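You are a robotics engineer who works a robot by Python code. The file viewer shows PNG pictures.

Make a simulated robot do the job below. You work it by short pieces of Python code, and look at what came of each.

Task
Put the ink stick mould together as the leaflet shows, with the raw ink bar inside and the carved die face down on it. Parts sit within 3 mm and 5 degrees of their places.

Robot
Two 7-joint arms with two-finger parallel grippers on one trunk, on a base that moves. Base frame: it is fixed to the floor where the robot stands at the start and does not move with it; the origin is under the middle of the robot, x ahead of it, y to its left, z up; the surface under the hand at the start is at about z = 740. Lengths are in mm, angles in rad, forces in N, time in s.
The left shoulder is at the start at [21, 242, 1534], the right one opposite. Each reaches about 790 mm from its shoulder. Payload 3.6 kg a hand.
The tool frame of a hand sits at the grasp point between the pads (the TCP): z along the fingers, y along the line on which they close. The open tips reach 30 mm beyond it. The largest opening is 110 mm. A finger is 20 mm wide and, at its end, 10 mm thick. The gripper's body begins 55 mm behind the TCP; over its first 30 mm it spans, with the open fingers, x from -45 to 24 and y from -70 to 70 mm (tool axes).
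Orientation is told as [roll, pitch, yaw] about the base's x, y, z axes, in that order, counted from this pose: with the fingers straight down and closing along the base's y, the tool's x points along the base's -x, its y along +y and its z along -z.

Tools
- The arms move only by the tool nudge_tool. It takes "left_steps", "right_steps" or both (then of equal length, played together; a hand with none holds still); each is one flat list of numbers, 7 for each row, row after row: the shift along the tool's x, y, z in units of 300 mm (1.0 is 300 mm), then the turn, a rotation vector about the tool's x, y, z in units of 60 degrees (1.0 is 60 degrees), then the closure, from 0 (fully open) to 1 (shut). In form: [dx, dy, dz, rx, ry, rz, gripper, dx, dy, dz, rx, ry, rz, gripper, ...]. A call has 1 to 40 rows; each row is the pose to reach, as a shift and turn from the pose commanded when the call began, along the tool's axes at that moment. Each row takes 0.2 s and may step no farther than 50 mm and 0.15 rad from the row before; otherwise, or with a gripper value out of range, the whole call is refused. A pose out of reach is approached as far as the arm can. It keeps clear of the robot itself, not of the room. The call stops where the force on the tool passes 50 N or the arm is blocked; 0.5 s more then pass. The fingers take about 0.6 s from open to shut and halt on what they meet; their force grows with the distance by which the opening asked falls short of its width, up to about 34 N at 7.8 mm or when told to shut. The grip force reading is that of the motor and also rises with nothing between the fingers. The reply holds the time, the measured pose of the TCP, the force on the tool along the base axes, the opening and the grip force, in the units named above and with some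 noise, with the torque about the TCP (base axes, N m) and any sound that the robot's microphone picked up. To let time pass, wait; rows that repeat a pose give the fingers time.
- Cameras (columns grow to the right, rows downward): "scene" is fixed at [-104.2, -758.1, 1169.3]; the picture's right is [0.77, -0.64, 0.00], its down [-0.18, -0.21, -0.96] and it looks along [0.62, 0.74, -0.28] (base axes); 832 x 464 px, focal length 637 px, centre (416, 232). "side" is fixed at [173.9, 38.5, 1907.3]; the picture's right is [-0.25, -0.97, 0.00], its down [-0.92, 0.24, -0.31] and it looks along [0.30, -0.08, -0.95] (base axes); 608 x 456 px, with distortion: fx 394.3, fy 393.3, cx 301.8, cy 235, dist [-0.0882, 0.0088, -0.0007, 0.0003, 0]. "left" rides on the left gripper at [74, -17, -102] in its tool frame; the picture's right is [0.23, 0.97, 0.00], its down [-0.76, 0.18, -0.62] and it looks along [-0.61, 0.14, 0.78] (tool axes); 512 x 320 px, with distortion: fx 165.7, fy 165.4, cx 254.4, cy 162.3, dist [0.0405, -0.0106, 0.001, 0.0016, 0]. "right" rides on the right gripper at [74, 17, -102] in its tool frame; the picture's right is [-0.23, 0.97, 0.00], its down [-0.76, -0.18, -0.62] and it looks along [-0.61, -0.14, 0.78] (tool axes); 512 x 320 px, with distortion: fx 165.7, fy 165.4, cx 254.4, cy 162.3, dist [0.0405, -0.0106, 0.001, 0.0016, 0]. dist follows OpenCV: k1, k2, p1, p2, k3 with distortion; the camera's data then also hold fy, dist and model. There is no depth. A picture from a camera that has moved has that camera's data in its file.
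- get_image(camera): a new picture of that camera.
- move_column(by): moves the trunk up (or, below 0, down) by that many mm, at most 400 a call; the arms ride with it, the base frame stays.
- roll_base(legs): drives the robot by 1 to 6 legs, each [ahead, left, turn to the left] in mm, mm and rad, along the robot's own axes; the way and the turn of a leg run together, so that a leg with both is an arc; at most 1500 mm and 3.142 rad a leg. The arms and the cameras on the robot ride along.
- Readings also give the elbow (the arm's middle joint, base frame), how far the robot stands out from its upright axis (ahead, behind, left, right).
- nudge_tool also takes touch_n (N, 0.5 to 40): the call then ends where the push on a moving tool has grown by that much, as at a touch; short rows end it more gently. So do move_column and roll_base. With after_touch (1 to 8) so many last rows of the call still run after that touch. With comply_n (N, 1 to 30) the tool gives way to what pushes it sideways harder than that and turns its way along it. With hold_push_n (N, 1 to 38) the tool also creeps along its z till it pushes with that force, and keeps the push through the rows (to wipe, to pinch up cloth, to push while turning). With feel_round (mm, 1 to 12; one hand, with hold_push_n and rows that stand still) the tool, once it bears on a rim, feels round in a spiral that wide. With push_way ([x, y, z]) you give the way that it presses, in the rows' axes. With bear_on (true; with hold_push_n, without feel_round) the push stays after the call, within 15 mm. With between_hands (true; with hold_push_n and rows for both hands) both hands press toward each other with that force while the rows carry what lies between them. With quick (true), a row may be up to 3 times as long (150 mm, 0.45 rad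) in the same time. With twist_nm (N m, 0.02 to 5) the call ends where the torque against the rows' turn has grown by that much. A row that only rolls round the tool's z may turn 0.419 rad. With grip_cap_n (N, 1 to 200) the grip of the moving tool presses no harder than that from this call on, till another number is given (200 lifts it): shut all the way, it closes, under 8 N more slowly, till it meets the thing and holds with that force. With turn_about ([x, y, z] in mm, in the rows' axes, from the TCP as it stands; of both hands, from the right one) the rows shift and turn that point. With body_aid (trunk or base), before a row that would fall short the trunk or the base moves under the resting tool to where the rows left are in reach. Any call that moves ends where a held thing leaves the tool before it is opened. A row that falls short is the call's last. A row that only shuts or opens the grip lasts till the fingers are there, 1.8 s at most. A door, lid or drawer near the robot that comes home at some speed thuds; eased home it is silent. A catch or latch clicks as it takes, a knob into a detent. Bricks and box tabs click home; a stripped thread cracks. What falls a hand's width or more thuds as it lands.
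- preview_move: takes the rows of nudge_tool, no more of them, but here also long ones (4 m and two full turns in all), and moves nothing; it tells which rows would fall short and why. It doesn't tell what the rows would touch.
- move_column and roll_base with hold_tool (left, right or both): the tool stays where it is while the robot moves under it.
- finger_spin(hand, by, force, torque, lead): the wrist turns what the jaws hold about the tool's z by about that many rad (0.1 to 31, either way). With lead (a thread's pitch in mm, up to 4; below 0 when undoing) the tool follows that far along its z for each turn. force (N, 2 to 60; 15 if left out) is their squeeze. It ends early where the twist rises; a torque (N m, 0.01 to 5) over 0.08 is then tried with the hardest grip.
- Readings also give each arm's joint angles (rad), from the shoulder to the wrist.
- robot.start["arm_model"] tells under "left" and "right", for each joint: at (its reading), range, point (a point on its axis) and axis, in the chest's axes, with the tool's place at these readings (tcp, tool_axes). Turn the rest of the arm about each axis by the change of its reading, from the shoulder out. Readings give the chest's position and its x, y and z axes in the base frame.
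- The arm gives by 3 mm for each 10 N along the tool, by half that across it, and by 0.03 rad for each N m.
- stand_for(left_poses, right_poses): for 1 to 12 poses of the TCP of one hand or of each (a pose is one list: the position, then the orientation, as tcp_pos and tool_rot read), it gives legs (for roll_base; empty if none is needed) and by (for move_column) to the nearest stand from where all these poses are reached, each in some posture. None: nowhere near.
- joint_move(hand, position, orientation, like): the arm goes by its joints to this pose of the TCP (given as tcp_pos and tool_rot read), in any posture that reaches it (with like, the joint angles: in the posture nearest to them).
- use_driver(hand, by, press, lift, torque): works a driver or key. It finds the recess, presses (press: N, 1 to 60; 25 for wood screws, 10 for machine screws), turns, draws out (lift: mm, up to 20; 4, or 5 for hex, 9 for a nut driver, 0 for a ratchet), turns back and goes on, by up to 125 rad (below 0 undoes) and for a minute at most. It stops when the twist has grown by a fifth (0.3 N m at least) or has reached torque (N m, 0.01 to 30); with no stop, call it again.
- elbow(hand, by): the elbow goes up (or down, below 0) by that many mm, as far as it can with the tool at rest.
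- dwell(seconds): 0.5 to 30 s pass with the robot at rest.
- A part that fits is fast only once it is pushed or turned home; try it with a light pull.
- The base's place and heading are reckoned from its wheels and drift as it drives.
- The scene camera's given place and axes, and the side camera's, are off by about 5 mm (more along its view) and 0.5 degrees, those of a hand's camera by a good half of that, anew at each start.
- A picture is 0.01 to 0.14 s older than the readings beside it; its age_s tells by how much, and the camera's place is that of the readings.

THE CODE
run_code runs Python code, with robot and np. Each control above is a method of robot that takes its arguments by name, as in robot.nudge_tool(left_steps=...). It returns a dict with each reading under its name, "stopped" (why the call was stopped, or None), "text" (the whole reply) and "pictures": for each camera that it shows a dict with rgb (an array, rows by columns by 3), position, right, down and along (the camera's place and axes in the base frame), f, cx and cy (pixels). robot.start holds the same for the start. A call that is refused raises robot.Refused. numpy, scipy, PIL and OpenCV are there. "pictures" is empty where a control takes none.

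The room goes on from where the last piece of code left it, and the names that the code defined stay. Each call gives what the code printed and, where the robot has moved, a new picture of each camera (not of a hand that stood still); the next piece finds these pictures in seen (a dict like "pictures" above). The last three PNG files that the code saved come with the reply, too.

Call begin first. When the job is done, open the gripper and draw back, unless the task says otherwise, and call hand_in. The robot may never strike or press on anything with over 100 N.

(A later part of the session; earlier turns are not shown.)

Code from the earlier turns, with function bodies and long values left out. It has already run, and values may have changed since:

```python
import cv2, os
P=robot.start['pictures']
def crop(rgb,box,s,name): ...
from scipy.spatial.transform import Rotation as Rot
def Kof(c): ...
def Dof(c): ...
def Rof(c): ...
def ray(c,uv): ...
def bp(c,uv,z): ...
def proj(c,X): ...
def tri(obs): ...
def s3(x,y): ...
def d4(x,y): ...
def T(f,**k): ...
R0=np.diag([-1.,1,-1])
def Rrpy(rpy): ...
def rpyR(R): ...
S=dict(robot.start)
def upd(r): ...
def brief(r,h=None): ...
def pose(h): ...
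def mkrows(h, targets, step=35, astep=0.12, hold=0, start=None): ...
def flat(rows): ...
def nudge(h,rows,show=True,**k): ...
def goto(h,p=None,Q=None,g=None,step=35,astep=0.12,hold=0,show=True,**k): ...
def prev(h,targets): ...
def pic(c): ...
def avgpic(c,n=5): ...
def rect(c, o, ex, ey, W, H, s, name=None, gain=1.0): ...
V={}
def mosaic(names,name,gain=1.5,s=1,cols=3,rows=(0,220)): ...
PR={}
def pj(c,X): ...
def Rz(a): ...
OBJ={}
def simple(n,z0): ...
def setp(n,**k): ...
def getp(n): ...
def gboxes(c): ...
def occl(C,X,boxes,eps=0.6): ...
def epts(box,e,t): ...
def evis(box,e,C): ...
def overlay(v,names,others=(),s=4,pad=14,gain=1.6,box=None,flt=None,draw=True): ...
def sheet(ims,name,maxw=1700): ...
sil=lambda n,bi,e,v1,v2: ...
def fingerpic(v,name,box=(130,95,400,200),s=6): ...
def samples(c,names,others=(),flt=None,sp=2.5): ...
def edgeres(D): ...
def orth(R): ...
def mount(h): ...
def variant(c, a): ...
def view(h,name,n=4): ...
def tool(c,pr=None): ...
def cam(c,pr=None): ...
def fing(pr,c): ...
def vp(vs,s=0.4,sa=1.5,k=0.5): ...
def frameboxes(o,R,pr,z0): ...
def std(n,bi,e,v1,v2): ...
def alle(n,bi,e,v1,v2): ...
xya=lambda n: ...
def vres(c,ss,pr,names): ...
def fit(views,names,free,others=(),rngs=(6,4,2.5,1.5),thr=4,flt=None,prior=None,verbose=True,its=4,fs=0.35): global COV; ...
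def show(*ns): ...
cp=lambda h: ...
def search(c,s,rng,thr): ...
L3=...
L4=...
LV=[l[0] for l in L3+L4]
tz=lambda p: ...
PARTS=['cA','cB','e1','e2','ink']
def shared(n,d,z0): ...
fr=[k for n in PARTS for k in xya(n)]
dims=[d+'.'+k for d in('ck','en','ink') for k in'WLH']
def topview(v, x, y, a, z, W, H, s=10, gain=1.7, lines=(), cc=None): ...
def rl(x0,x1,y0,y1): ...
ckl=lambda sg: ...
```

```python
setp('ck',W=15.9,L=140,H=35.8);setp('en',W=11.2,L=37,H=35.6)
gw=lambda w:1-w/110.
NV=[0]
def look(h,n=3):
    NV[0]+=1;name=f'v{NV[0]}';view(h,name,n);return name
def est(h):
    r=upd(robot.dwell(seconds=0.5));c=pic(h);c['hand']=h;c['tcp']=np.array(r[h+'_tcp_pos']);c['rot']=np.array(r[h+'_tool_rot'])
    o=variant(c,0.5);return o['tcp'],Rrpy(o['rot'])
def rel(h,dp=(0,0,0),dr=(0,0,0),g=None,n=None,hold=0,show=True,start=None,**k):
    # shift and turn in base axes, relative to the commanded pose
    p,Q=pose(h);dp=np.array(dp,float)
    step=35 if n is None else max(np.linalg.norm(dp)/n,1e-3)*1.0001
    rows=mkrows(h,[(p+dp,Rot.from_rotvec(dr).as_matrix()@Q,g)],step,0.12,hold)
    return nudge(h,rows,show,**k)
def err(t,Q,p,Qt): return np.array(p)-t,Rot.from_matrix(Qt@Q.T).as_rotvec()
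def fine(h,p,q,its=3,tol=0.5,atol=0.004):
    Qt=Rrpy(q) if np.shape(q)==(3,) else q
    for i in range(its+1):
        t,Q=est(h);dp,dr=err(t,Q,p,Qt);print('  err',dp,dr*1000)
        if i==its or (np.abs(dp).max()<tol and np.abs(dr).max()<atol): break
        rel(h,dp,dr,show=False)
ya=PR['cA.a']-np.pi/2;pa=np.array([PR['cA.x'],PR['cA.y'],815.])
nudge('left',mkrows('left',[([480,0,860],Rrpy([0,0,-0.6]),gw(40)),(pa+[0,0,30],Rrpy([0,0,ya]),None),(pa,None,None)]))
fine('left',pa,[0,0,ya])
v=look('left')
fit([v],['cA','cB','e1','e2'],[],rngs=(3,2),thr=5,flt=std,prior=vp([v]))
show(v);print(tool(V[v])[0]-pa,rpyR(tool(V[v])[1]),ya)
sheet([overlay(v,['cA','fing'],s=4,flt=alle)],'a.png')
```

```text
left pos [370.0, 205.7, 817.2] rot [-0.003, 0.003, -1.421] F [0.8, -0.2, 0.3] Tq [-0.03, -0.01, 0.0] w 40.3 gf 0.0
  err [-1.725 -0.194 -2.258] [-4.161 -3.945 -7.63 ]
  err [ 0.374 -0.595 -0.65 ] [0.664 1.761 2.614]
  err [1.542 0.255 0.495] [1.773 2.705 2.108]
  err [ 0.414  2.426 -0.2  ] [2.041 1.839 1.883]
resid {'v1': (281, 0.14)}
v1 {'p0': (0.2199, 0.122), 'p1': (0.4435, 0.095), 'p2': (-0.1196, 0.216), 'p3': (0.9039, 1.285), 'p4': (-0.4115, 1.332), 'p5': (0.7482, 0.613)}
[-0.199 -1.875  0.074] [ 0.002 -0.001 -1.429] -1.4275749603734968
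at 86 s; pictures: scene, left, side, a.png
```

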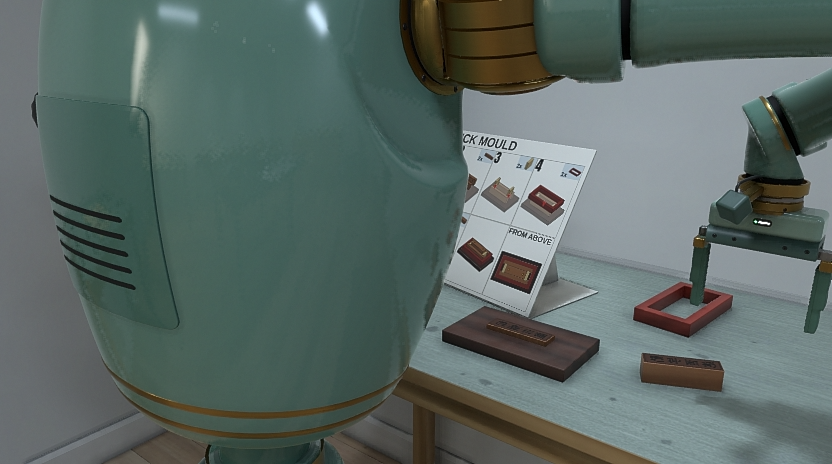

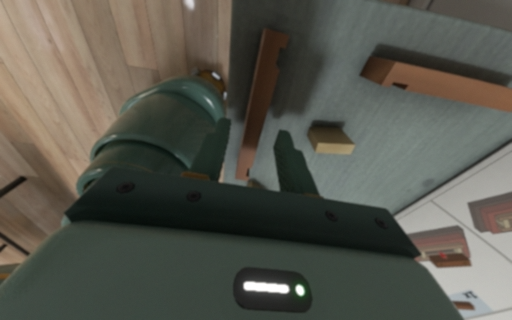

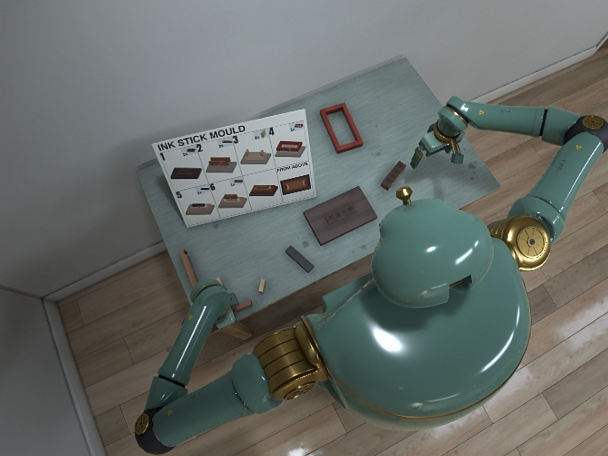

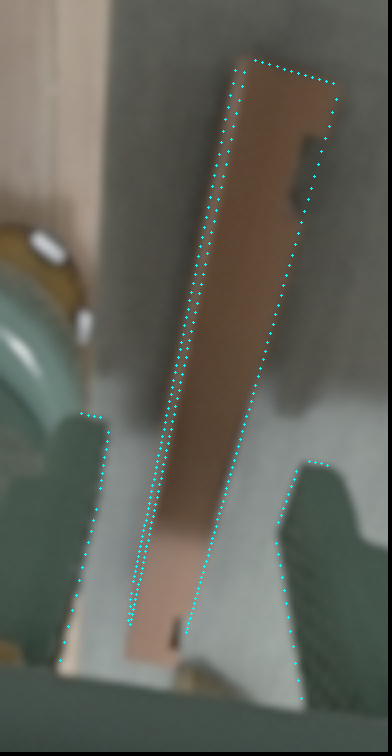

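```python
def vpose(h,names,others=(),rngs=(3,1.5),n=2,verbose=False):
    v=look(h,n);fit([v],names,[],others=others,rngs=rngs,thr=5,flt=std,prior=vp([v]),verbose=verbose,its=3)
    return v,*tool(V[v])
v,t0,Q0=vpose('left',['cA','cB','e1'])
cum=np.zeros(3)
for d in [(0,0,0),(0,0,0),(0,0,0),(.5,0,0),(.5,0,0),(.5,0,0),(-.5,0,0),(-.5,0,0),(-.5,0,0),(0,1,0),(0,1,0),(0,-1,0),(0,0,3),(0,0,-3)]:
    rel('left',d,show=False);cum+=d
    v,t,Q=vpose('left',['cA','cB','e1'])
    print(cum,'vis',t-t0,Rot.from_matrix(Q@Q0.T).as_rotvec()*1000,'read',np.array(S['left_tcp_pos'])-t0,S['left_joint angles'])
```

```text
[0. 0. 0.] vis [0.022 0.001 0.003] [-0.019  0.035  0.075] read [-0.554  0.238 -0.569] [-0.113, 1.21, -0.323, 2.297, 1.417, -1.677, -0.326]
[0. 0. 0.] vis [ 0.013 -0.024 -0.037] [-0.158 -0.076  0.079] read [-0.554  0.138 -0.569] [-0.113, 1.21, -0.323, 2.297, 1.417, -1.677, -0.326]
[0. 0. 0.] vis [ 0.028  0.017 -0.005] [-0.049  0.009 -0.031] read [-0.554  0.238 -0.569] [-0.113, 1.21, -0.323, 2.297, 1.417, -1.677, -0.326]
[0.5 0.  0. ] vis [ 0.036 -0.014 -0.007] [-0.094 -0.006  0.086] read [-0.554  0.238 -0.569] [-0.113, 1.21, -0.323, 2.297, 1.417, -1.677, -0.326]
[1. 0. 0.] vis [ 0.301  0.029 -0.361] [-0.128 -0.073  0.056] read [-0.254  0.238 -0.969] [-0.112, 1.208, -0.325, 2.295, 1.417, -1.679, -0.326]
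[1.5 0.  0. ] vis [ 0.783  0.11  -0.04 ] [-0.208 -0.354  0.103] read [ 0.546  0.338 -0.769] [-0.108, 1.208, -0.326, 2.295, 1.421, -1.681, -0.326]
[1. 0. 0.] vis [ 0.432 -0.579 -0.315] [-0.031  0.599 -0.531] read [-0.654 -0.062  0.531] [-0.11, 1.206, -0.328, 2.295, 1.417, -1.681, -0.325]
[0.5 0.  0. ] vis [-0.541 -0.677  0.156] [ 0.477  0.878 -0.336] read [-0.354 -0.262  0.531] [-0.115, 1.211, -0.325, 2.3, 1.417, -1.677, -0.323]
[0. 0. 0.] vis [-0.426 -0.636  0.067] [ 0.287  0.806 -0.412] read [-0.154 -0.262  0.231] [-0.113, 1.21, -0.325, 2.299, 1.417, -1.677, -0.323]
[0. 1. 0.] vis [-0.223  0.797 -0.606] [ 1.042 -0.902  0.407] read [-1.554 -0.062 -0.469] [-0.117, 1.213, -0.323, 2.293, 1.415, -1.672, -0.33]
[0. 2. 0.] vis [-0.565  1.504  0.207] [0.585 0.699 0.873] read [-0.754  2.238  0.531] [-0.12, 1.218, -0.318, 2.295, 1.417, -1.667, -0.332]
[0. 1. 0.] vis [-0.885  0.788 -0.348] [ 0.084 -0.089  0.473] read [-1.154  2.238 -0.569] [-0.122, 1.216, -0.319, 2.297, 1.415, -1.669, -0.33]
[0. 1. 3.] vis [-1.251  1.608  2.732] [ 0.634 -0.768  1.213] read [-1.554  1.538  2.931] [-0.124, 1.229, -0.314, 2.304, 1.424, -1.663, -0.328]
[0. 1. 0.] vis [-0.471  1.481 -1.163] [-0.372 -0.124  0.345] read [-1.354  2.338 -1.069] [-0.119, 1.215, -0.323, 2.292, 1.414, -1.665, -0.333]
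at 100 s; pictures: scene, side
```

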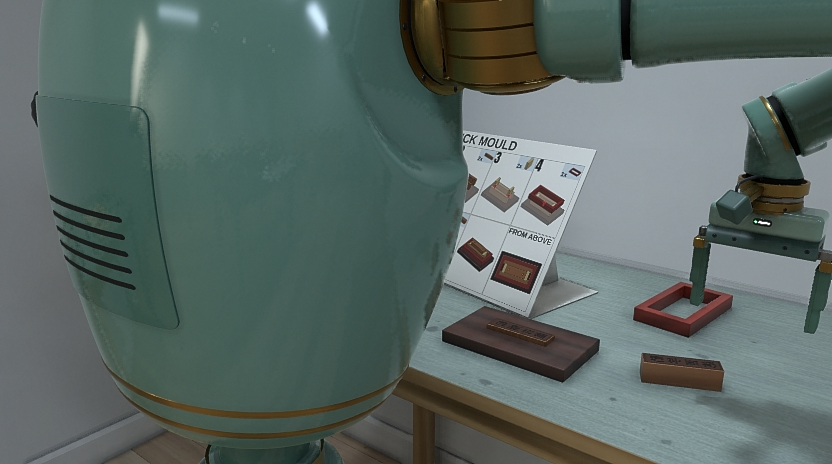

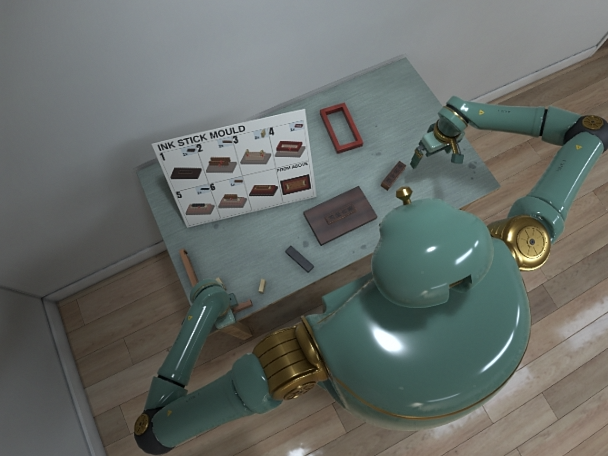

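```python
def vpose(h,names,others=(),rngs=(3,1.5),n=3,verbose=False):
    v=look(h,n);fit([v],names,[],others=others,rngs=rngs,thr=5,flt=std,prior=vp([v],0.8,2.0),verbose=verbose,its=3)
    return v,*tool(V[v])
def vfine(h,names,p,q,its=3,tol=(0.4,0.4,0.8),atol=0.005,others=(),ax=None):
    Qt=Rrpy(q) if np.shape(q)==(3,) else q
    ax=np.eye(3) if ax is None else ax
    for i in range(its+1):
        v,t,Q=vpose(h,names,others);dp,dr=err(t,Q,p,Qt);print('  err',ax.T@dp,dr*1000)
        if i==its or ((np.abs(ax.T@dp)<tol).all() and np.abs(dr).max()<atol): break
        rel(h,dp,dr if np.abs(dr).max()>0.002 else (0,0,0),show=False)
    return v
pa=np.array([PR['cA.x'],PR['cA.y'],784.])
v,t,Q=vpose('left',['cA','cB','e1'])
rel('left',pa-t,n=3,touch_n=4)
v=vfine('left',['cA','cB','e1'],pa,[0,0,ya],tol=(0.5,1,1))
sheet([overlay(v,['cA','fing'],s=4,flt=alle)],'a.png')
```

```text
left pos [366.8, 204.9, 783.3] rot [0.001, -0.001, -1.43] F [0.2, -0.6, -0.7] Tq [0.02, 0.01, 0.03] w 40.3 gf 0.0
  err [ 0.441  0.841 -0.008] [0.38  1.95  1.081]
at 102 s; pictures: scene, left, side, a.png
```

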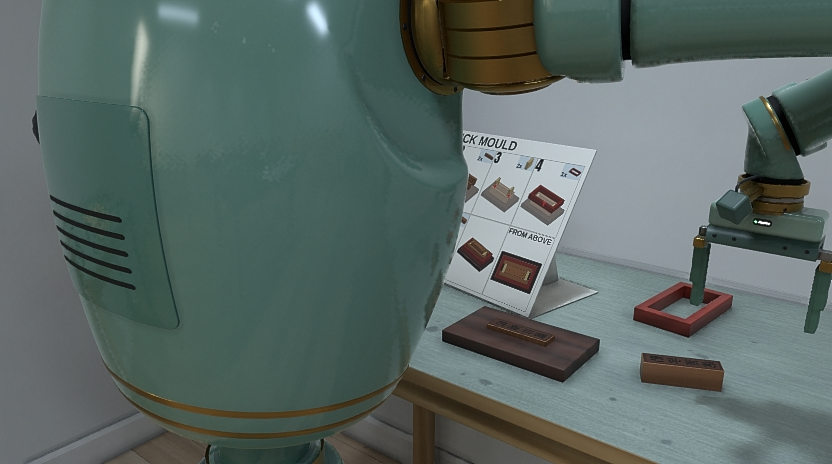

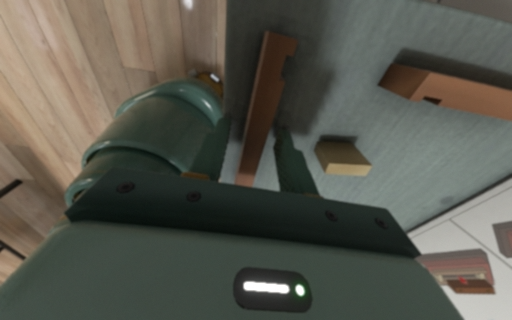

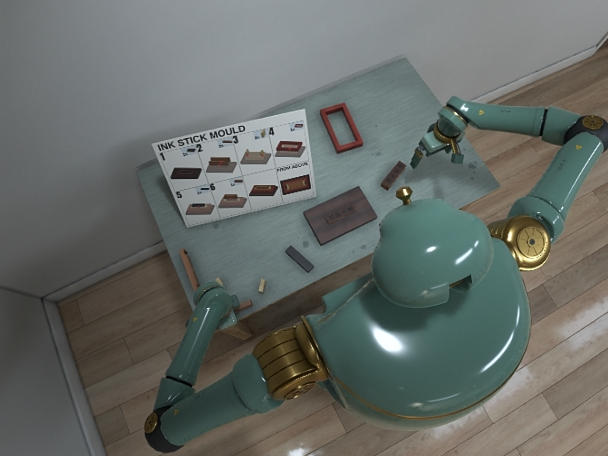

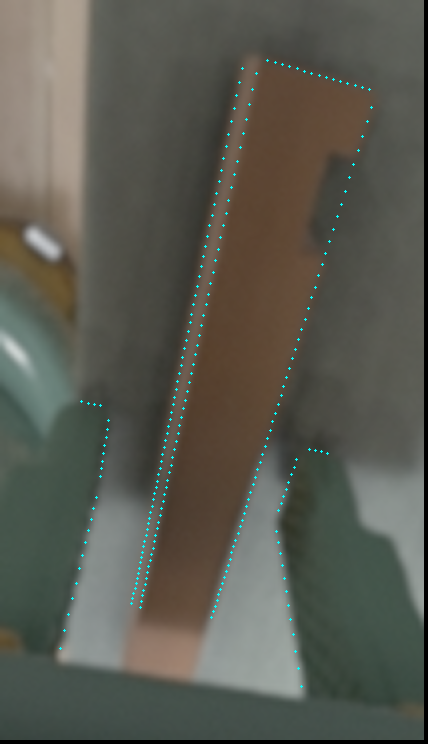

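```python
def grip(h,w_from,w_to,cap=15,n=4):
    rows=[[0,0,0,0,0,0,gw(w)] for w in np.linspace(w_from,w_to,n)]+[[0,0,0,0,0,0,1.0]]*3
    return nudge(h,rows,grip_cap_n=cap)
HELD={}
def sethold(name,d,v,o,R,boxes=None):
    # o: world position of the part's centre, R: its axes; v: the view that gives the tool's pose
    t,Q=tool(V[v]);HELD[name]=(Q.T@(np.array(o)-t),Q.T@R,V[v]['hand'])
    for k in('x','y','z','rx','ry','rz'): PR[f'{name}.{k}']=0.
    def f(pr,c):
        if c['hand']==HELD[name][2]: t,Q=tool(c,pr)
        else: t,Q=tool(V[c['with']],pr)
        o_,R_=inhand(name,pr)
        if boxes: return boxes(t+Q@o_,Q@R_,pr)
        hs=np.array([pr[d+'.W'],pr[d+'.L'],pr[d+'.H']])/2
        return [(t+Q@o_,Q@R_,-hs,hs)]
    OBJ[name]=f
def inhand(name,pr=None):
    pr=PR if pr is None else pr
    o_,R_,_=HELD[name]
    return o_+np.array([pr[name+'.x'],pr[name+'.y'],pr[name+'.z']]),cv2.Rodrigues(np.array([pr[name+'.rx'],pr[name+'.ry'],pr[name+'.rz']])*0.001)[0]@R_
def hp(name,s=(0.7,0.5,0.7,4,8,4),k=0.5): return {f'{name}.{a}':(0,b/k) for a,b in zip(('x','y','z','rx','ry','rz'),s)}
sethold('hA','ck',v,[PR['cA.x'],PR['cA.y'],PR['tab.z']+PR['ck.H']/2],Rz(PR['cA.a']))
print(inhand('hA'))
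grip('left',34,18)
r=rel('left',(0,0,20),n=3); r=rel('left',(0,0,50),n=2)
v=look('left')
fit([v],['hA'],[],rngs=(3,1.5),thr=4,flt=std,prior=hp('hA'));show('hA');print(inhand('hA'))
sheet([overlay(v,['hA','fing'],s=4,flt=alle)],'a.png')
```

```text
(array([ 0.787,  0.507, 26.031]), array([[ 0.001,  1.   , -0.001],
       [ 1.   , -0.001,  0.002],
       [ 0.002, -0.001, -1.   ]]))
left pos [366.4, 205.1, 783.3] rot [0.001, -0.001, -1.429] F [0.2, 0.5, 0.6] Tq [-0.09, -0.06, 0.02] w 15.4 gf 13.3
left pos [365.9, 205.1, 805.1] rot [0.001, -0.001, -1.429] F [-1.4, -0.5, -0.4] Tq [-0.01, 0.03, 0.02] w 15.4 gf 12.9
left pos [366.1, 206.0, 857.6] rot [0.001, -0.001, -1.429] F [-0.5, 0.2, -0.5] Tq [-0.01, -0.01, -0.03] w 15.4 gf 12.9
resid {'v19': (60, 0.09)}
hA {'x': (0.2167, 0.133), 'y': (-0.5546, 0.159), 'z': (-0.115, 0.607), 'rx': (1.7432, 3.241), 'ry': (0.3442, 6.769), 'rz': (-0.0197, 2.861)}
(array([ 1.003, -0.047, 25.916]), array([[ 0.001,  1.   , -0.001],
       [ 1.   , -0.001,  0.004],
       [ 0.004, -0.001, -1.   ]]))
at 107 s; pictures: scene, left, side, a.png
```

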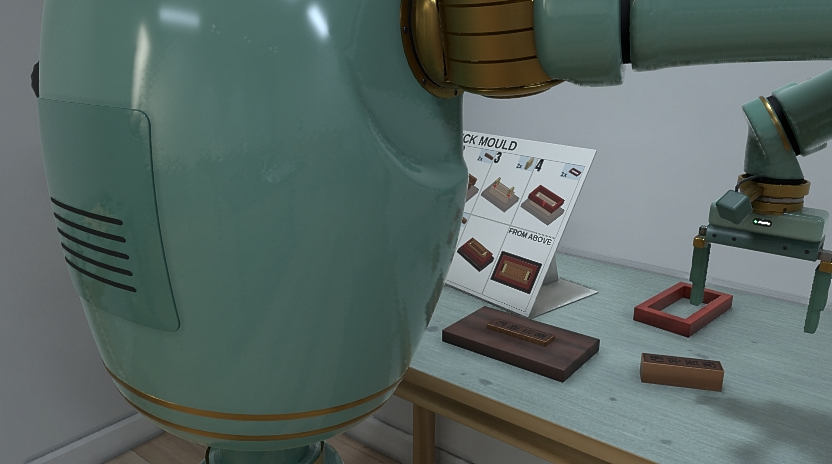

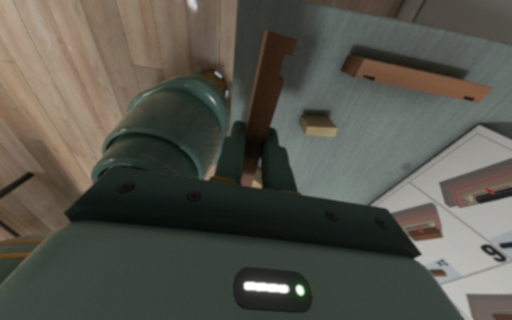

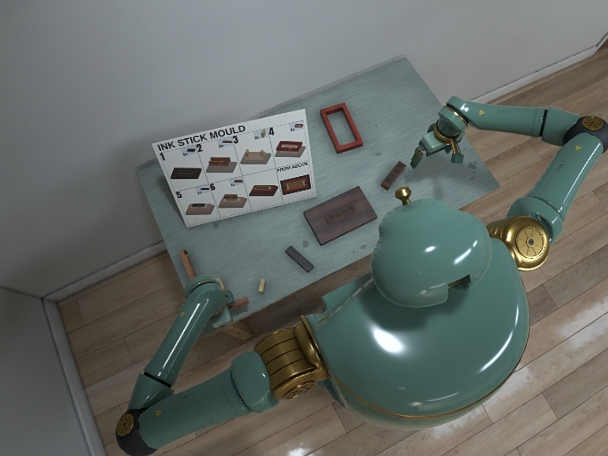

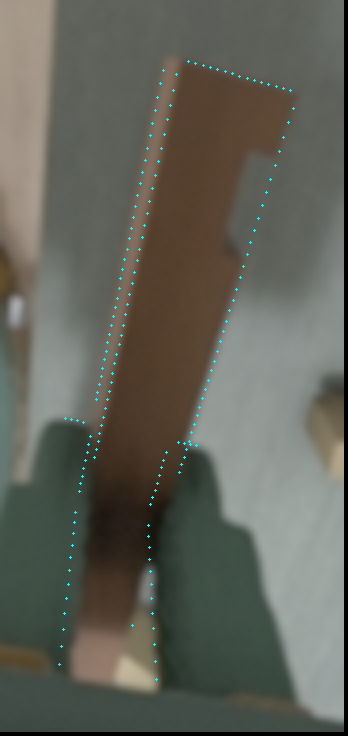

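```python
def sview(camname='scene',n=4,with_=None):
    NV[0]+=1;name=f's{NV[0]}';c=avgpic(camname,n);c['hand']=camname;c['name']=name;c['with']=with_
    if camname=='scene': c['cx']-=.5;c['cy']-=.5
    V[name]=c;return name
s0=sview()
V['sinit']=dict(P['scene']);V['sinit'].update(hand='scene',name='sinit',cx=415.5,cy=231.5)
sp={f'scene.c{j}':(0,(15,15,20,20,20,20)[j]) for j in range(6)}
ALL0=['base','die','frame','ink','cA','cB','e1','e2']
fit(['sinit'],['base','die','frame','ink'],[],rngs=(7,5,3,2),thr=8,flt=std,prior=sp);show('scene')
fit(['sinit'],ALL0,[],rngs=(3,2,1.5),thr=8,flt=std,prior=sp);show('scene')
sheet([overlay('sinit',ALL0+['plate'],s=3,flt=alle)],'a.png')
BA=PR['base.a'];RB_=Rz(BA);ZB=PR['tab.z']+PR['base.H']
def B(u,v,z): return np.array([PR['base.x'],PR['base.y'],ZB])+Rz(PR['base.a'])@np.array([u,v,z])
def toolfor(name,o,R):
    o_,R_=inhand(name);Q=R@R_.T;return np.array(o)-Q@o_,Q
tp,tQ=toolfor('hA',B(-25.5,0,17.9+15),RB_)
print(tp,rpyR(tQ))
nudge('left',mkrows('left',[([480,50,865],tQ,None),([tp[0],tp[1],860],tQ,None),(tp,tQ,None)],step=30))
v=look('left')
fit([v],['base'],[],others=['hA'],rngs=(3,1.5),thr=5,flt=std,prior=vp([v],0.8,2));show(v)
s=sview(with_=v)
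sheet([overlay(v,['hA','base','plate'],s=4,flt=alle),overlay(s,['hA','base','plate'],s=5,flt=alle)],'b.png')
```

```text
resid {'sinit': (505, 0.17)}
scene {'c0': (1.559, 0.848), 'c1': (-1.8999, 0.788), 'c2': (2.7415, 0.527), 'c3': (5.14, 0.824), 'c4': (-0.9744, 0.795), 'c5': (4.62, 0.482)}
resid {'sinit': (671, 0.17)}
scene {'c0': (1.4223, 0.671), 'c1': (-1.5128, 0.607), 'c2': (3.6616, 0.269), 'c3': (4.96, 0.562), 'c4': (-1.3925, 0.583), 'c5': (4.88, 0.242)}
[ 549.299 -197.286  818.561] [ 0.004 -0.001 -1.363]
left pos [480.2, 49.1, 863.1] rot [0.009, -0.004, -1.365] F [0.0, 1.6, -0.1] Tq [-0.03, -0.02, 0.02] w 0.0 gf 0.1
STOPPED stopped in row 9 (left hand): the held thing left the tool; the commanded pose is now the measured one
resid {}
v21 {'p0': (0.0, 0.799), 'p1': (0.0, 0.799), 'p2': (0.0, 0.799), 'p3': (0.0, 1.984), 'p4': (0.0, 1.984), 'p5': (0.0, 1.984)}
at 110 s; pictures: scene, left, side, a.png, b.png
```

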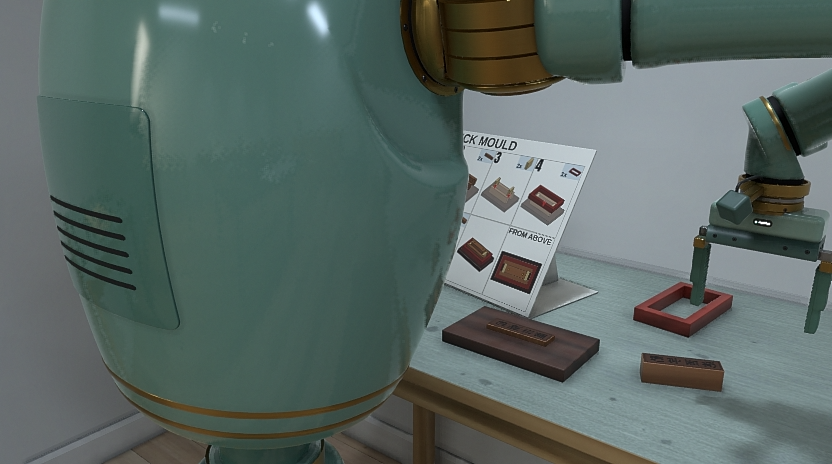

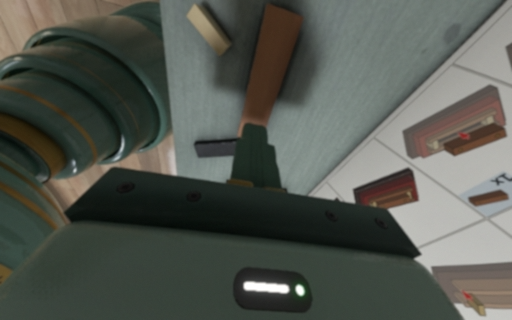

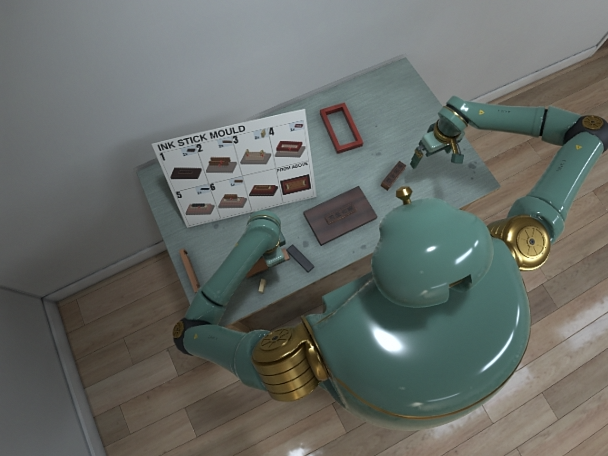

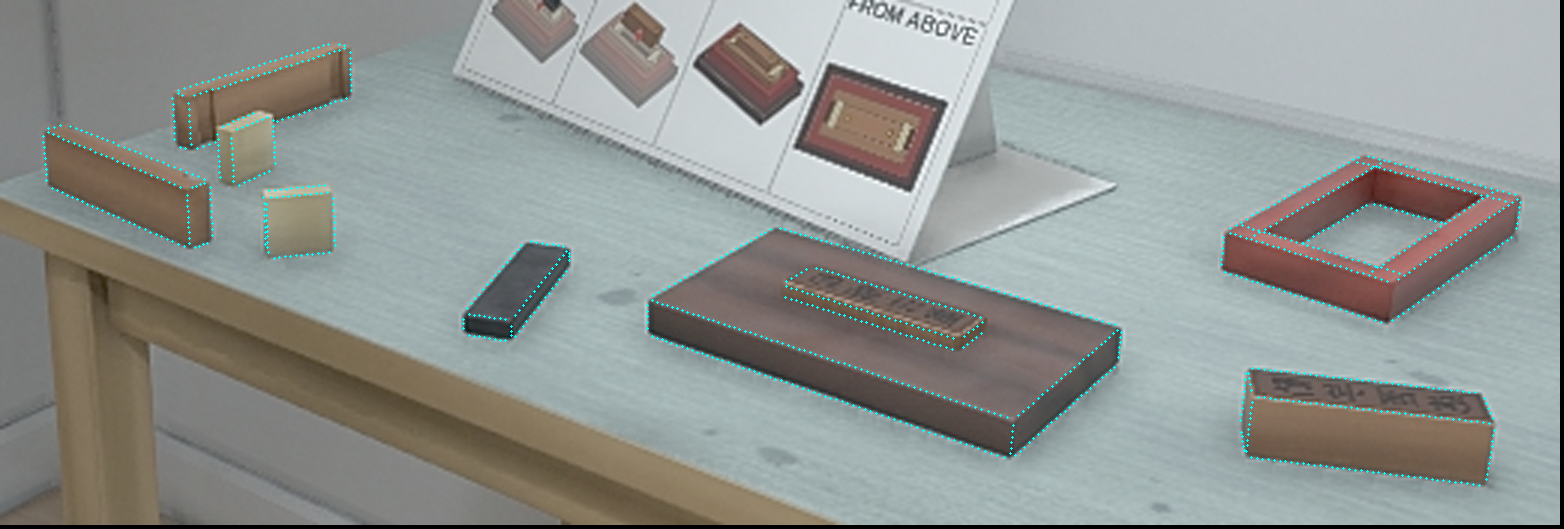

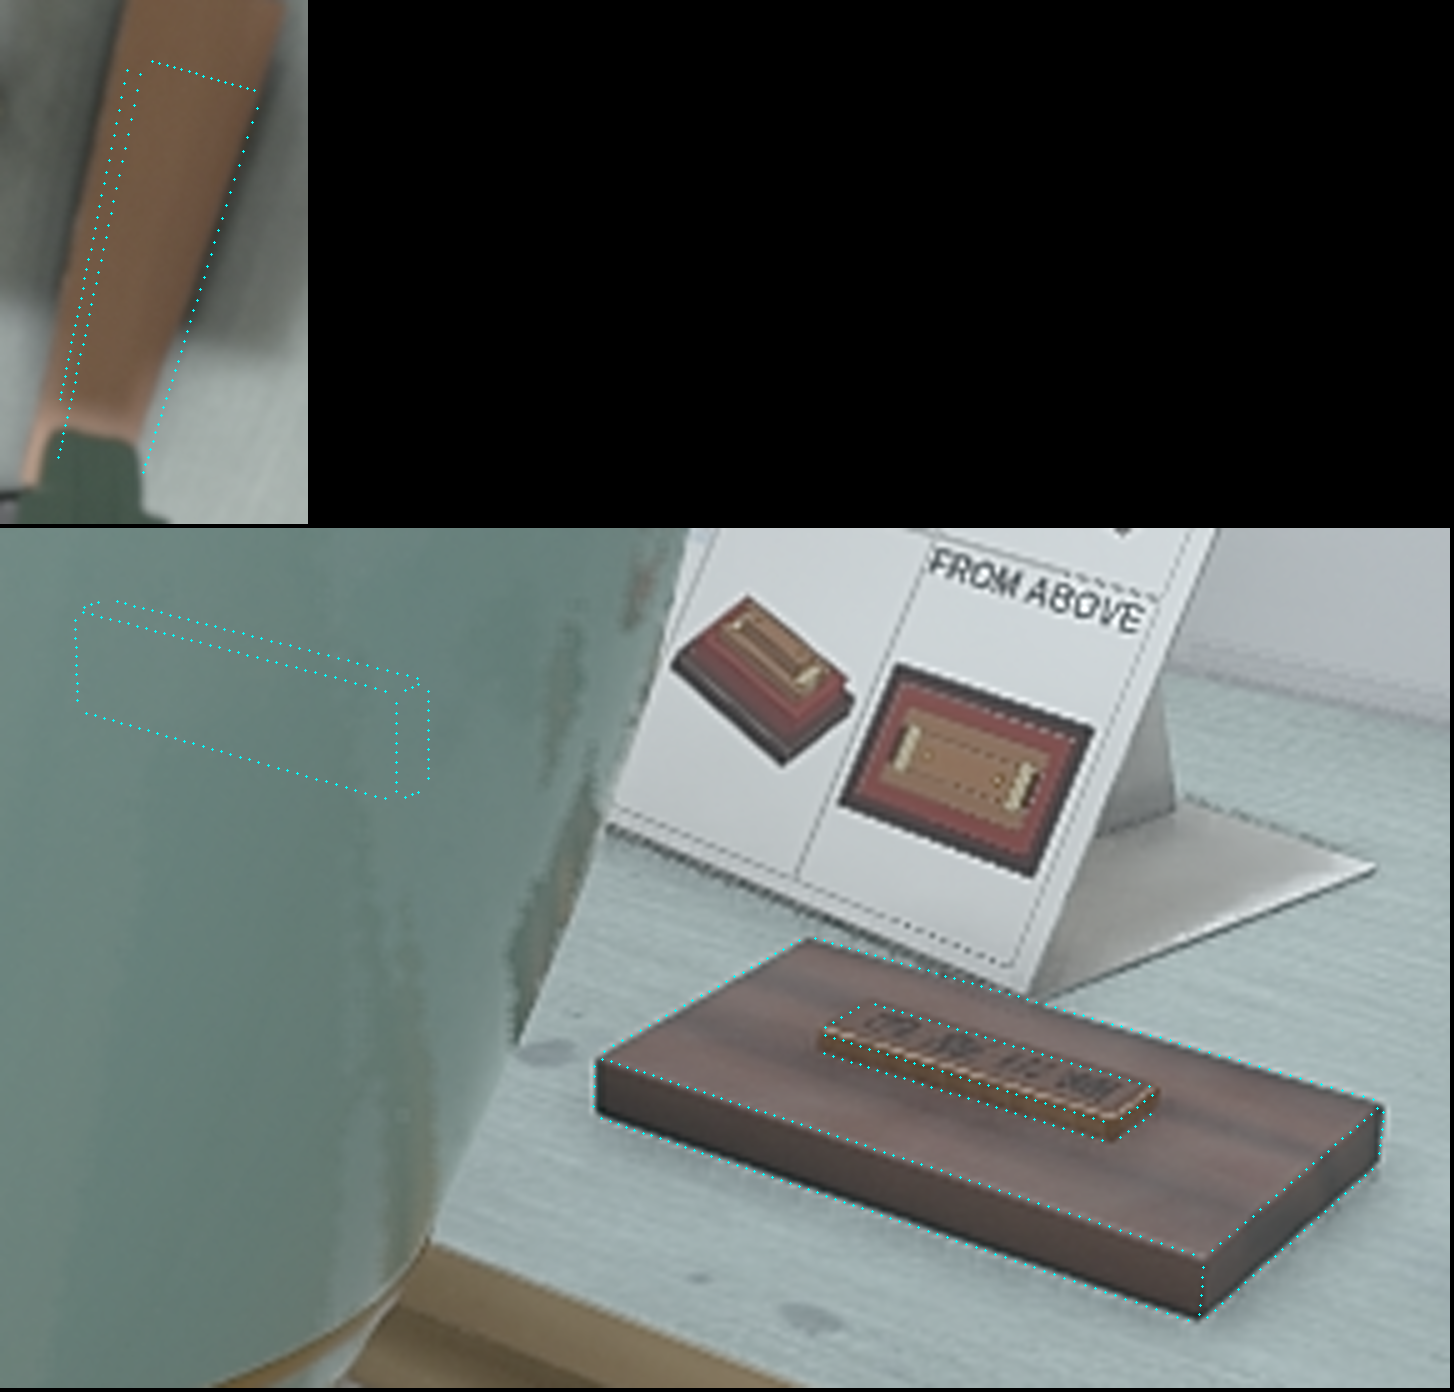

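```python
LOG=[]
_upd=upd
def upd(r):
    LOG.append(r.get('text'))
    for k,v in r.items():
        if k!='pictures': S[k]=v
    for ln in r['text'].split('\n'):
        if any(w in ln.lower() for w in('sound','thud','click','heard','crack')): print('>>',ln)
    return r
print(S['text'])
goto('left',[475,50,850],[0,0,-1.36],0.0,grip_cap_n=200)
va=look('left')
c=cam(V[va])
goto('left',[500,70,850],[0,0,-0.3],0.0)
vb=look('left')
sheet([overlay(x,['e1','e2','ink','cB'],s=3,flt=alle,box=(0,0,512,200)) for x in(va,vb)],'a.png')
```

```text
time: 109.7
left_tcp_pos: [479.9, 47.7, 862.5]
left_tool_rot: [0.005, 0.0, -1.364]
left_contact_force: [0.9, 0.0, 0.4]
left_mean force: [-0.08, -0.19, 0.06]
left_torque: [-0.02, -0.02, -0.02]
left_gripper_width: 0.0
left_gripper_force: 0.0
left_joint angles: [0.703, 0.667, -0.922, 2.187, 1.801, -2.405, 0.499]
left_elbow: [297.9, 263.6, 982.7]
right_tcp_pos: [640.7, -480.5, 899.0]
right_tool_rot: [0.008, -0.002, 0.199]
right_contact_force: [0.0, -0.9, 0.1]
right_mean force: [-0.77, -0.38, -0.12]
right_torque: [0.02, 0.02, -0.01]
right_gripper_width: 109.8
right_gripper_force: 0.2
right_joint angles: [1.943, 1.253, -2.19, 1.967, -2.051, 1.382, -2.822]
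right_elbow: [455.9, -675.2, 1203.1]
trunk travel left (down, up): [-307.0, 456.0]
robot x, y, heading: [161.1, -194.1, 0.204]
stands out: [462.0, 304.0, 491.0, 603.0]
chest position: [210.6, -179.7, 1195.4]
chest axes: [[0.9701, 0.1975, -0.1409], [-0.1994, 0.9799, 0.0004], [0.1382, 0.0277, 0.99]]
left pos [474.8, 48.8, 850.9] rot [0.003, 0.0, -1.362] F [-0.3, -0.2, -0.4] Tq [-0.01, 0.02, -0.01] w 110.1 gf 0.1
left pos [500.8, 71.9, 849.8] rot [0.001, 0.005, -0.293] F [0.4, -0.5, 0.3] Tq [-0.02, 0.05, 0.0] w 110.1 gf 0.1
at 114 s; pictures: scene, left, side, a.png
```

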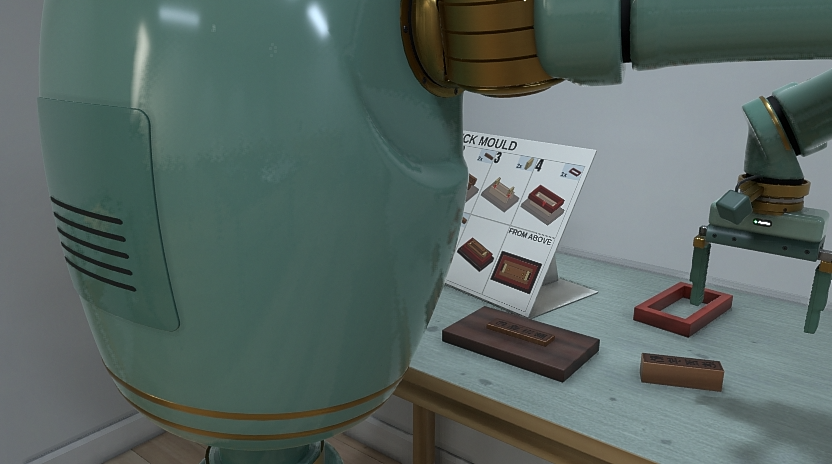

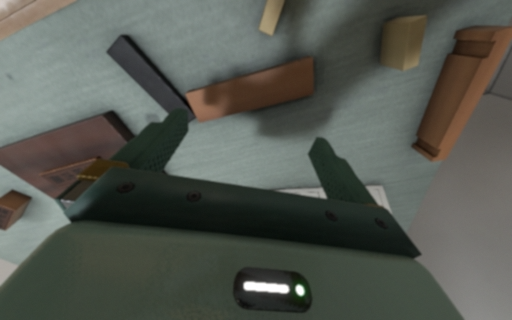

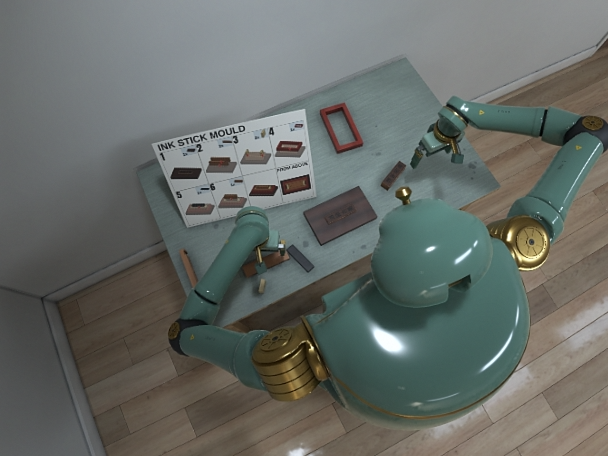

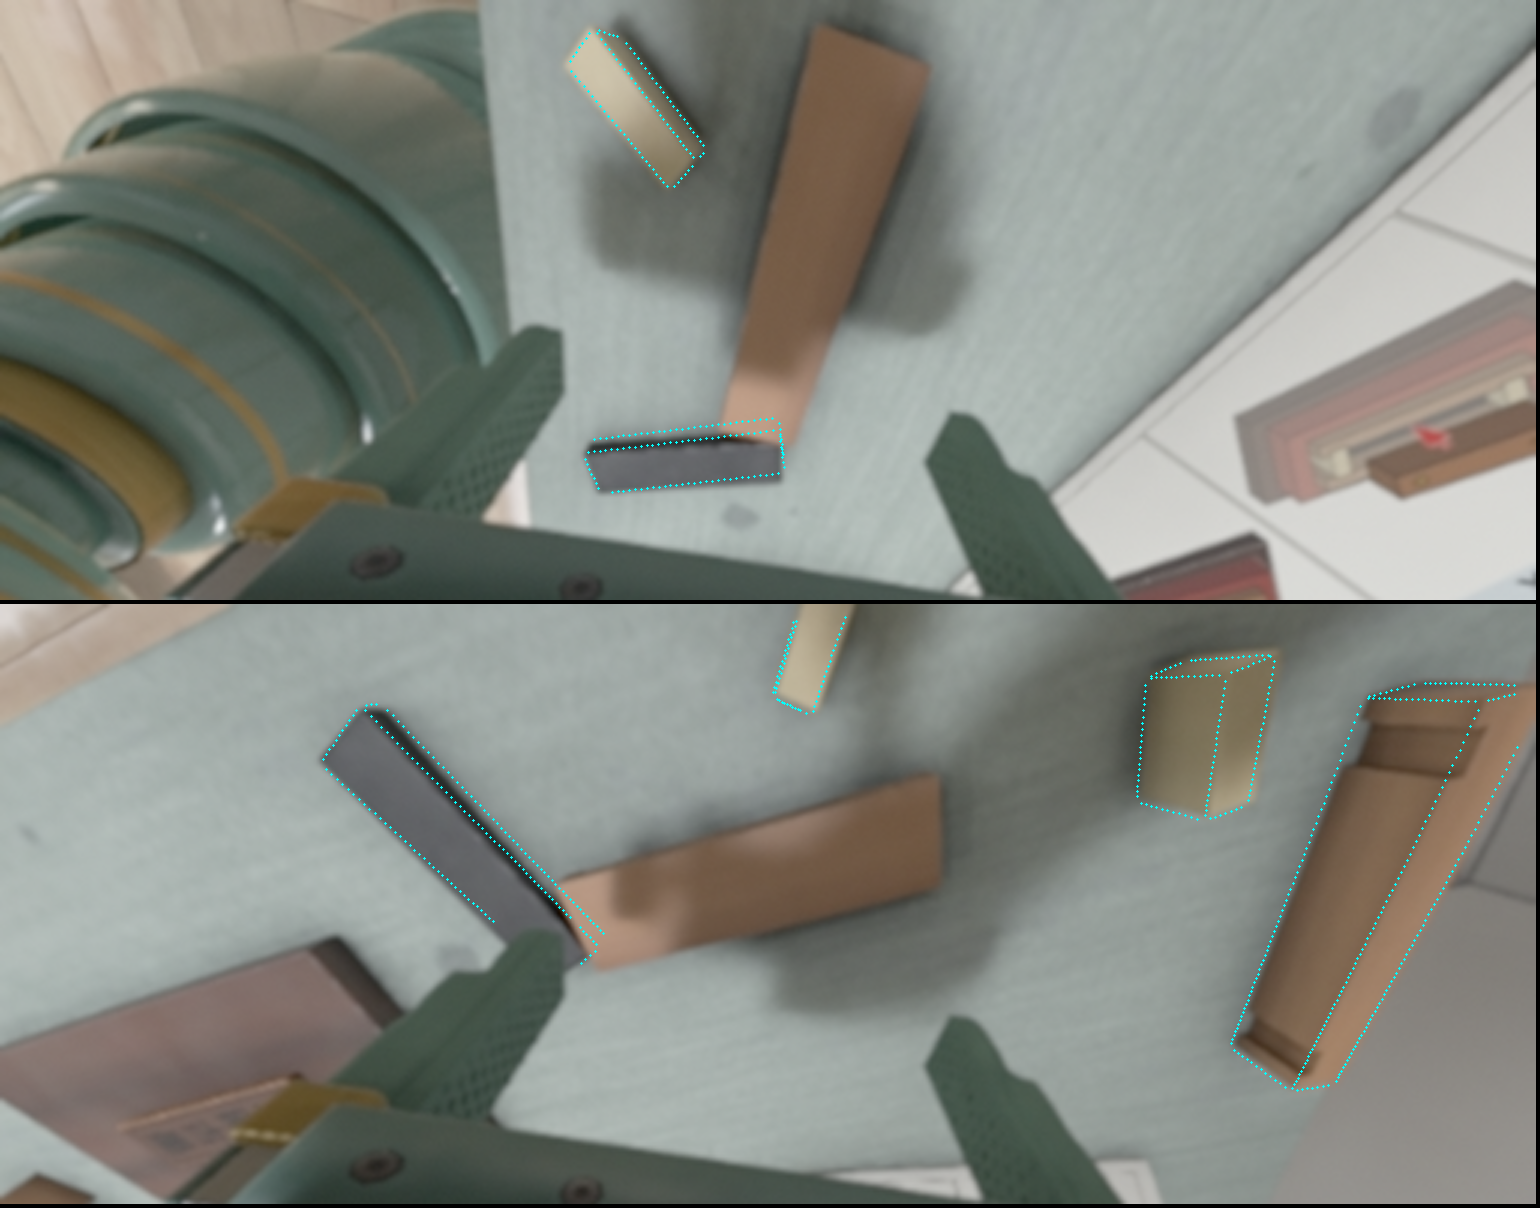

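```python
c=cam(V[va]);cs=[bp(c,(x/3-.5,y/3-.5),756) for x,y in[(817,27),(932,68),(797,445),(722,428)]];print(np.array(cs))
ctr=np.mean(cs,0);d=cs[0]+cs[1]-cs[2]-cs[3]
setp('ly',x=ctr[0],y=ctr[1],a=np.arctan2(d[1],d[0])-np.pi/2,W=35.8,L=140,H=15.9);OBJ['ly']=simple('ly',tz)
PR['ink.y']-=3;PR['ink.a']-=0.05
fit([va,vb],['ly','ink','e1','e2','cB'],xya('ly')+xya('ink')+['ly.H'],rngs=(4,3,2,1.5),thr=5,flt=std,prior=vp([va,vb]))
show('ly','ink')
sheet([overlay(x,['ly','ink'],s=4,flt=alle) for x in(va,vb)],'a.png')
```

```text
[[454.238 132.425 756.   ]
 [489.596 138.775 756.   ]
 [514.515   2.825 756.   ]
 [478.849  -3.149 756.   ]]
resid {'v23': (237, 0.17), 'v24': (412, 0.21)}
ly {'x': (484.89, 0.146), 'y': (67.08, 0.12), 'a': (0.1753, 0.003), 'W': (35.8,), 'L': (140.0,), 'H': (15.32, 0.315)}
ink {'x': (472.98, 0.206), 'y': (-35.63, 0.251), 'a': (-1.0695, 0.005), 'W': (25.68,), 'L': (96.15,), 'H': (11.64,)}
at 114 s; pictures: a.png
```

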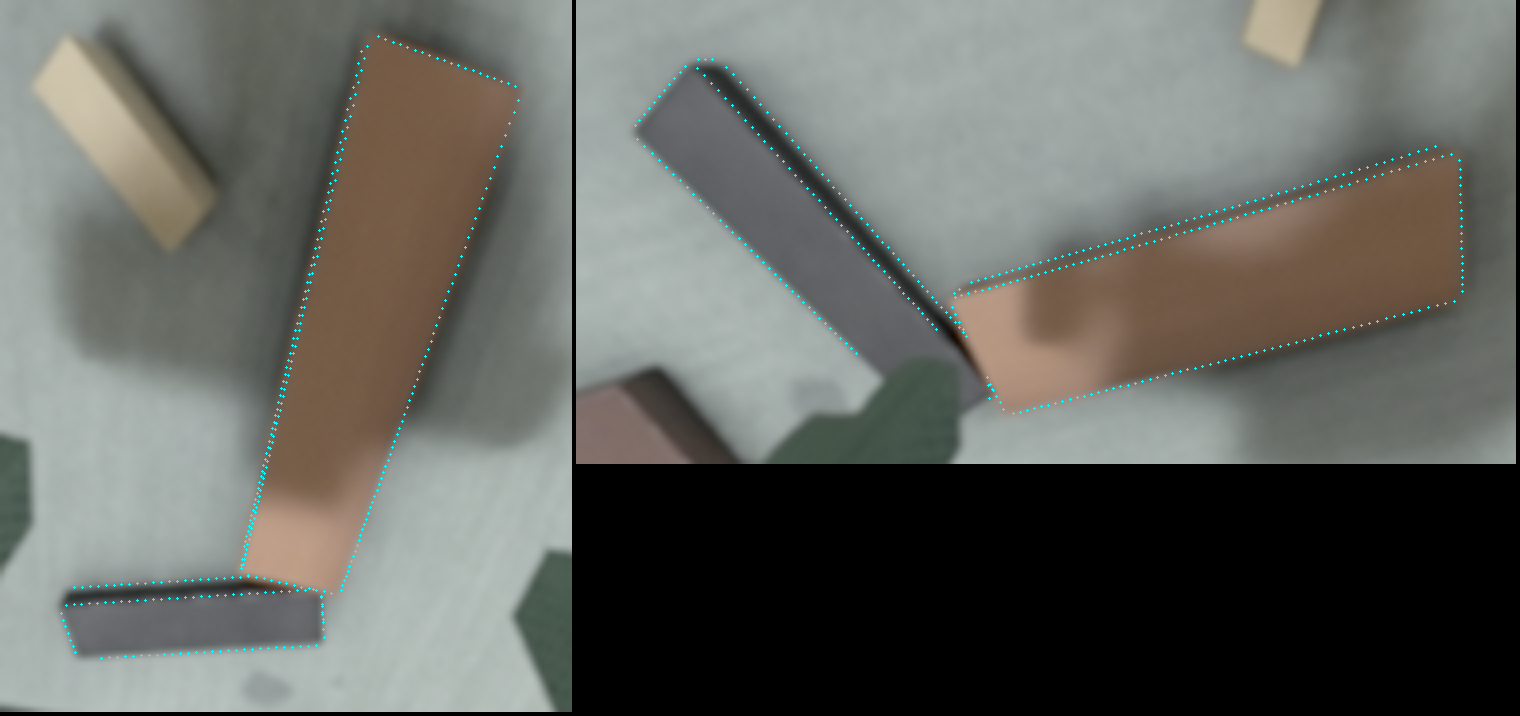

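```python
goto('left',[470,270,900],[0,0,0.2],gw(40))
yl=PR['ly.a']-np.pi/2
pl=np.array([PR['ly.x'],PR['ly.y'],772.5])+Rz(PR['ly.a'])@[0,-35,0]
print(pl)
prev('right',[([560,-200,900],[0,0,-0.6]),(pl+[0,0,80],[0,0,yl]),(pl,[0,0,yl])])
def RU(roll,yaw=0.2,pitch=0): return Rz(yaw)@Rot.from_euler('xy',[roll,pitch]).as_matrix()@R0
print(RU(0.785)[:,2])
prev('right',[([520,-130,860],RU(0.785))])
prev('left',[([520,-100,860],RU(-0.785))])
```

```text
left pos [467.6, 270.1, 902.1] rot [-0.002, -0.005, 0.2] F [-0.7, -0.1, -0.3] Tq [-0.02, -0.01, -0.01] w 40.4 gf 0.0
[490.991  32.62  772.5  ]
9 rows: every row is in reach
[-0.14   0.693 -0.707]
5 rows: every row is in reach
5 rows: every row is in reach
at 115 s; pictures: scene, left, side
```

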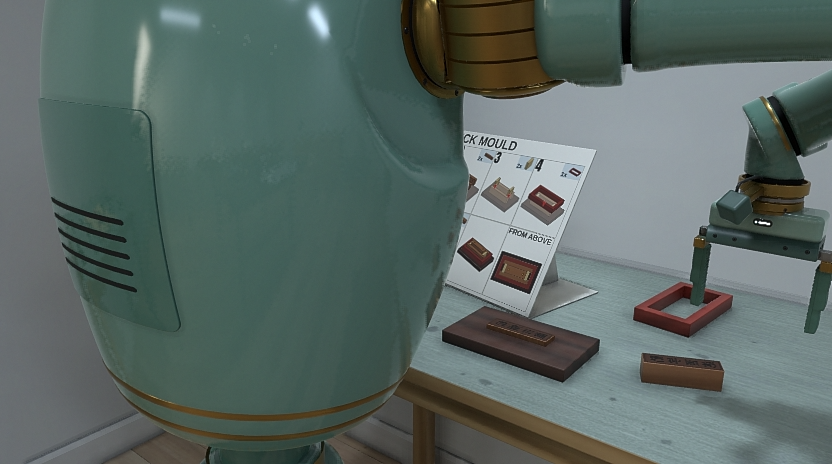

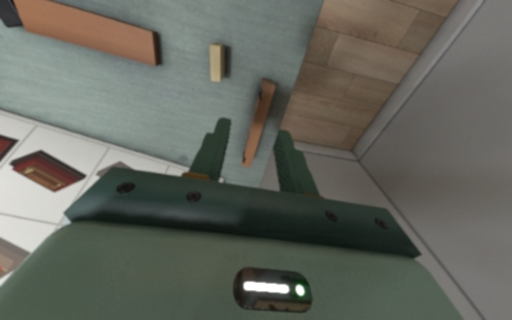

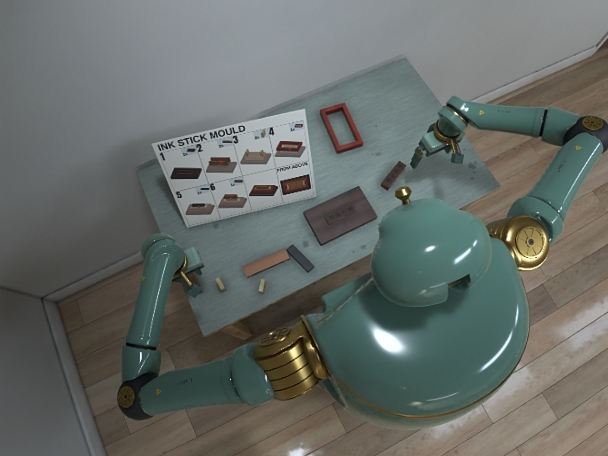

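```python
nudge('right',mkrows('right',[([560,-200,900],Rrpy([0,0,-0.6]),gw(54)),(pl+[0,0,80],Rrpy([0,0,yl]),None),(pl+[0,0,35],None,None)]))
NB=['ly','ink','e2']
v=vfine('right',NB,pl+[0,0,35],[0,0,yl],tol=(0.8,1.5,1.5),its=2)
t,Q=tool(V[v])
rel('right',pl+[0,0,1]-t,n=4,touch_n=4)
v=vfine('right',NB,pl,[0,0,yl],tol=(0.6,1.5,0.8),its=2)
sheet([overlay(v,NB+['fing'],s=4,flt=alle)],'a.png')
```

```text
right pos [487.3, 33.2, 804.5] rot [-0.002, -0.001, -1.395] F [0.4, 0.4, 0.1] Tq [0.01, -0.01, 0.0] w 53.8 gf 0.1
  err [1.928 1.25  1.063] [ 1.986 -0.254 -3.215]
  err [ 0.394 -0.638 -0.609] [ 1.955  0.535 -3.548]
right pos [492.7, 35.3, 772.7] rot [-0.002, -0.001, -1.395] F [0.3, 1.5, 0.0] Tq [-0.02, -0.01, 0.0] w 53.8 gf 0.0
  err [-3.237 -1.708 -1.457] [ 1.547 -1.675 -3.975]
  err [0.931 0.953 0.06 ] [ 1.803 -1.432  4.975]
  err [ 0.231  0.013 -0.28 ] [-2.204  1.399 -0.083]
at 126 s; pictures: scene, right, side, a.png
```

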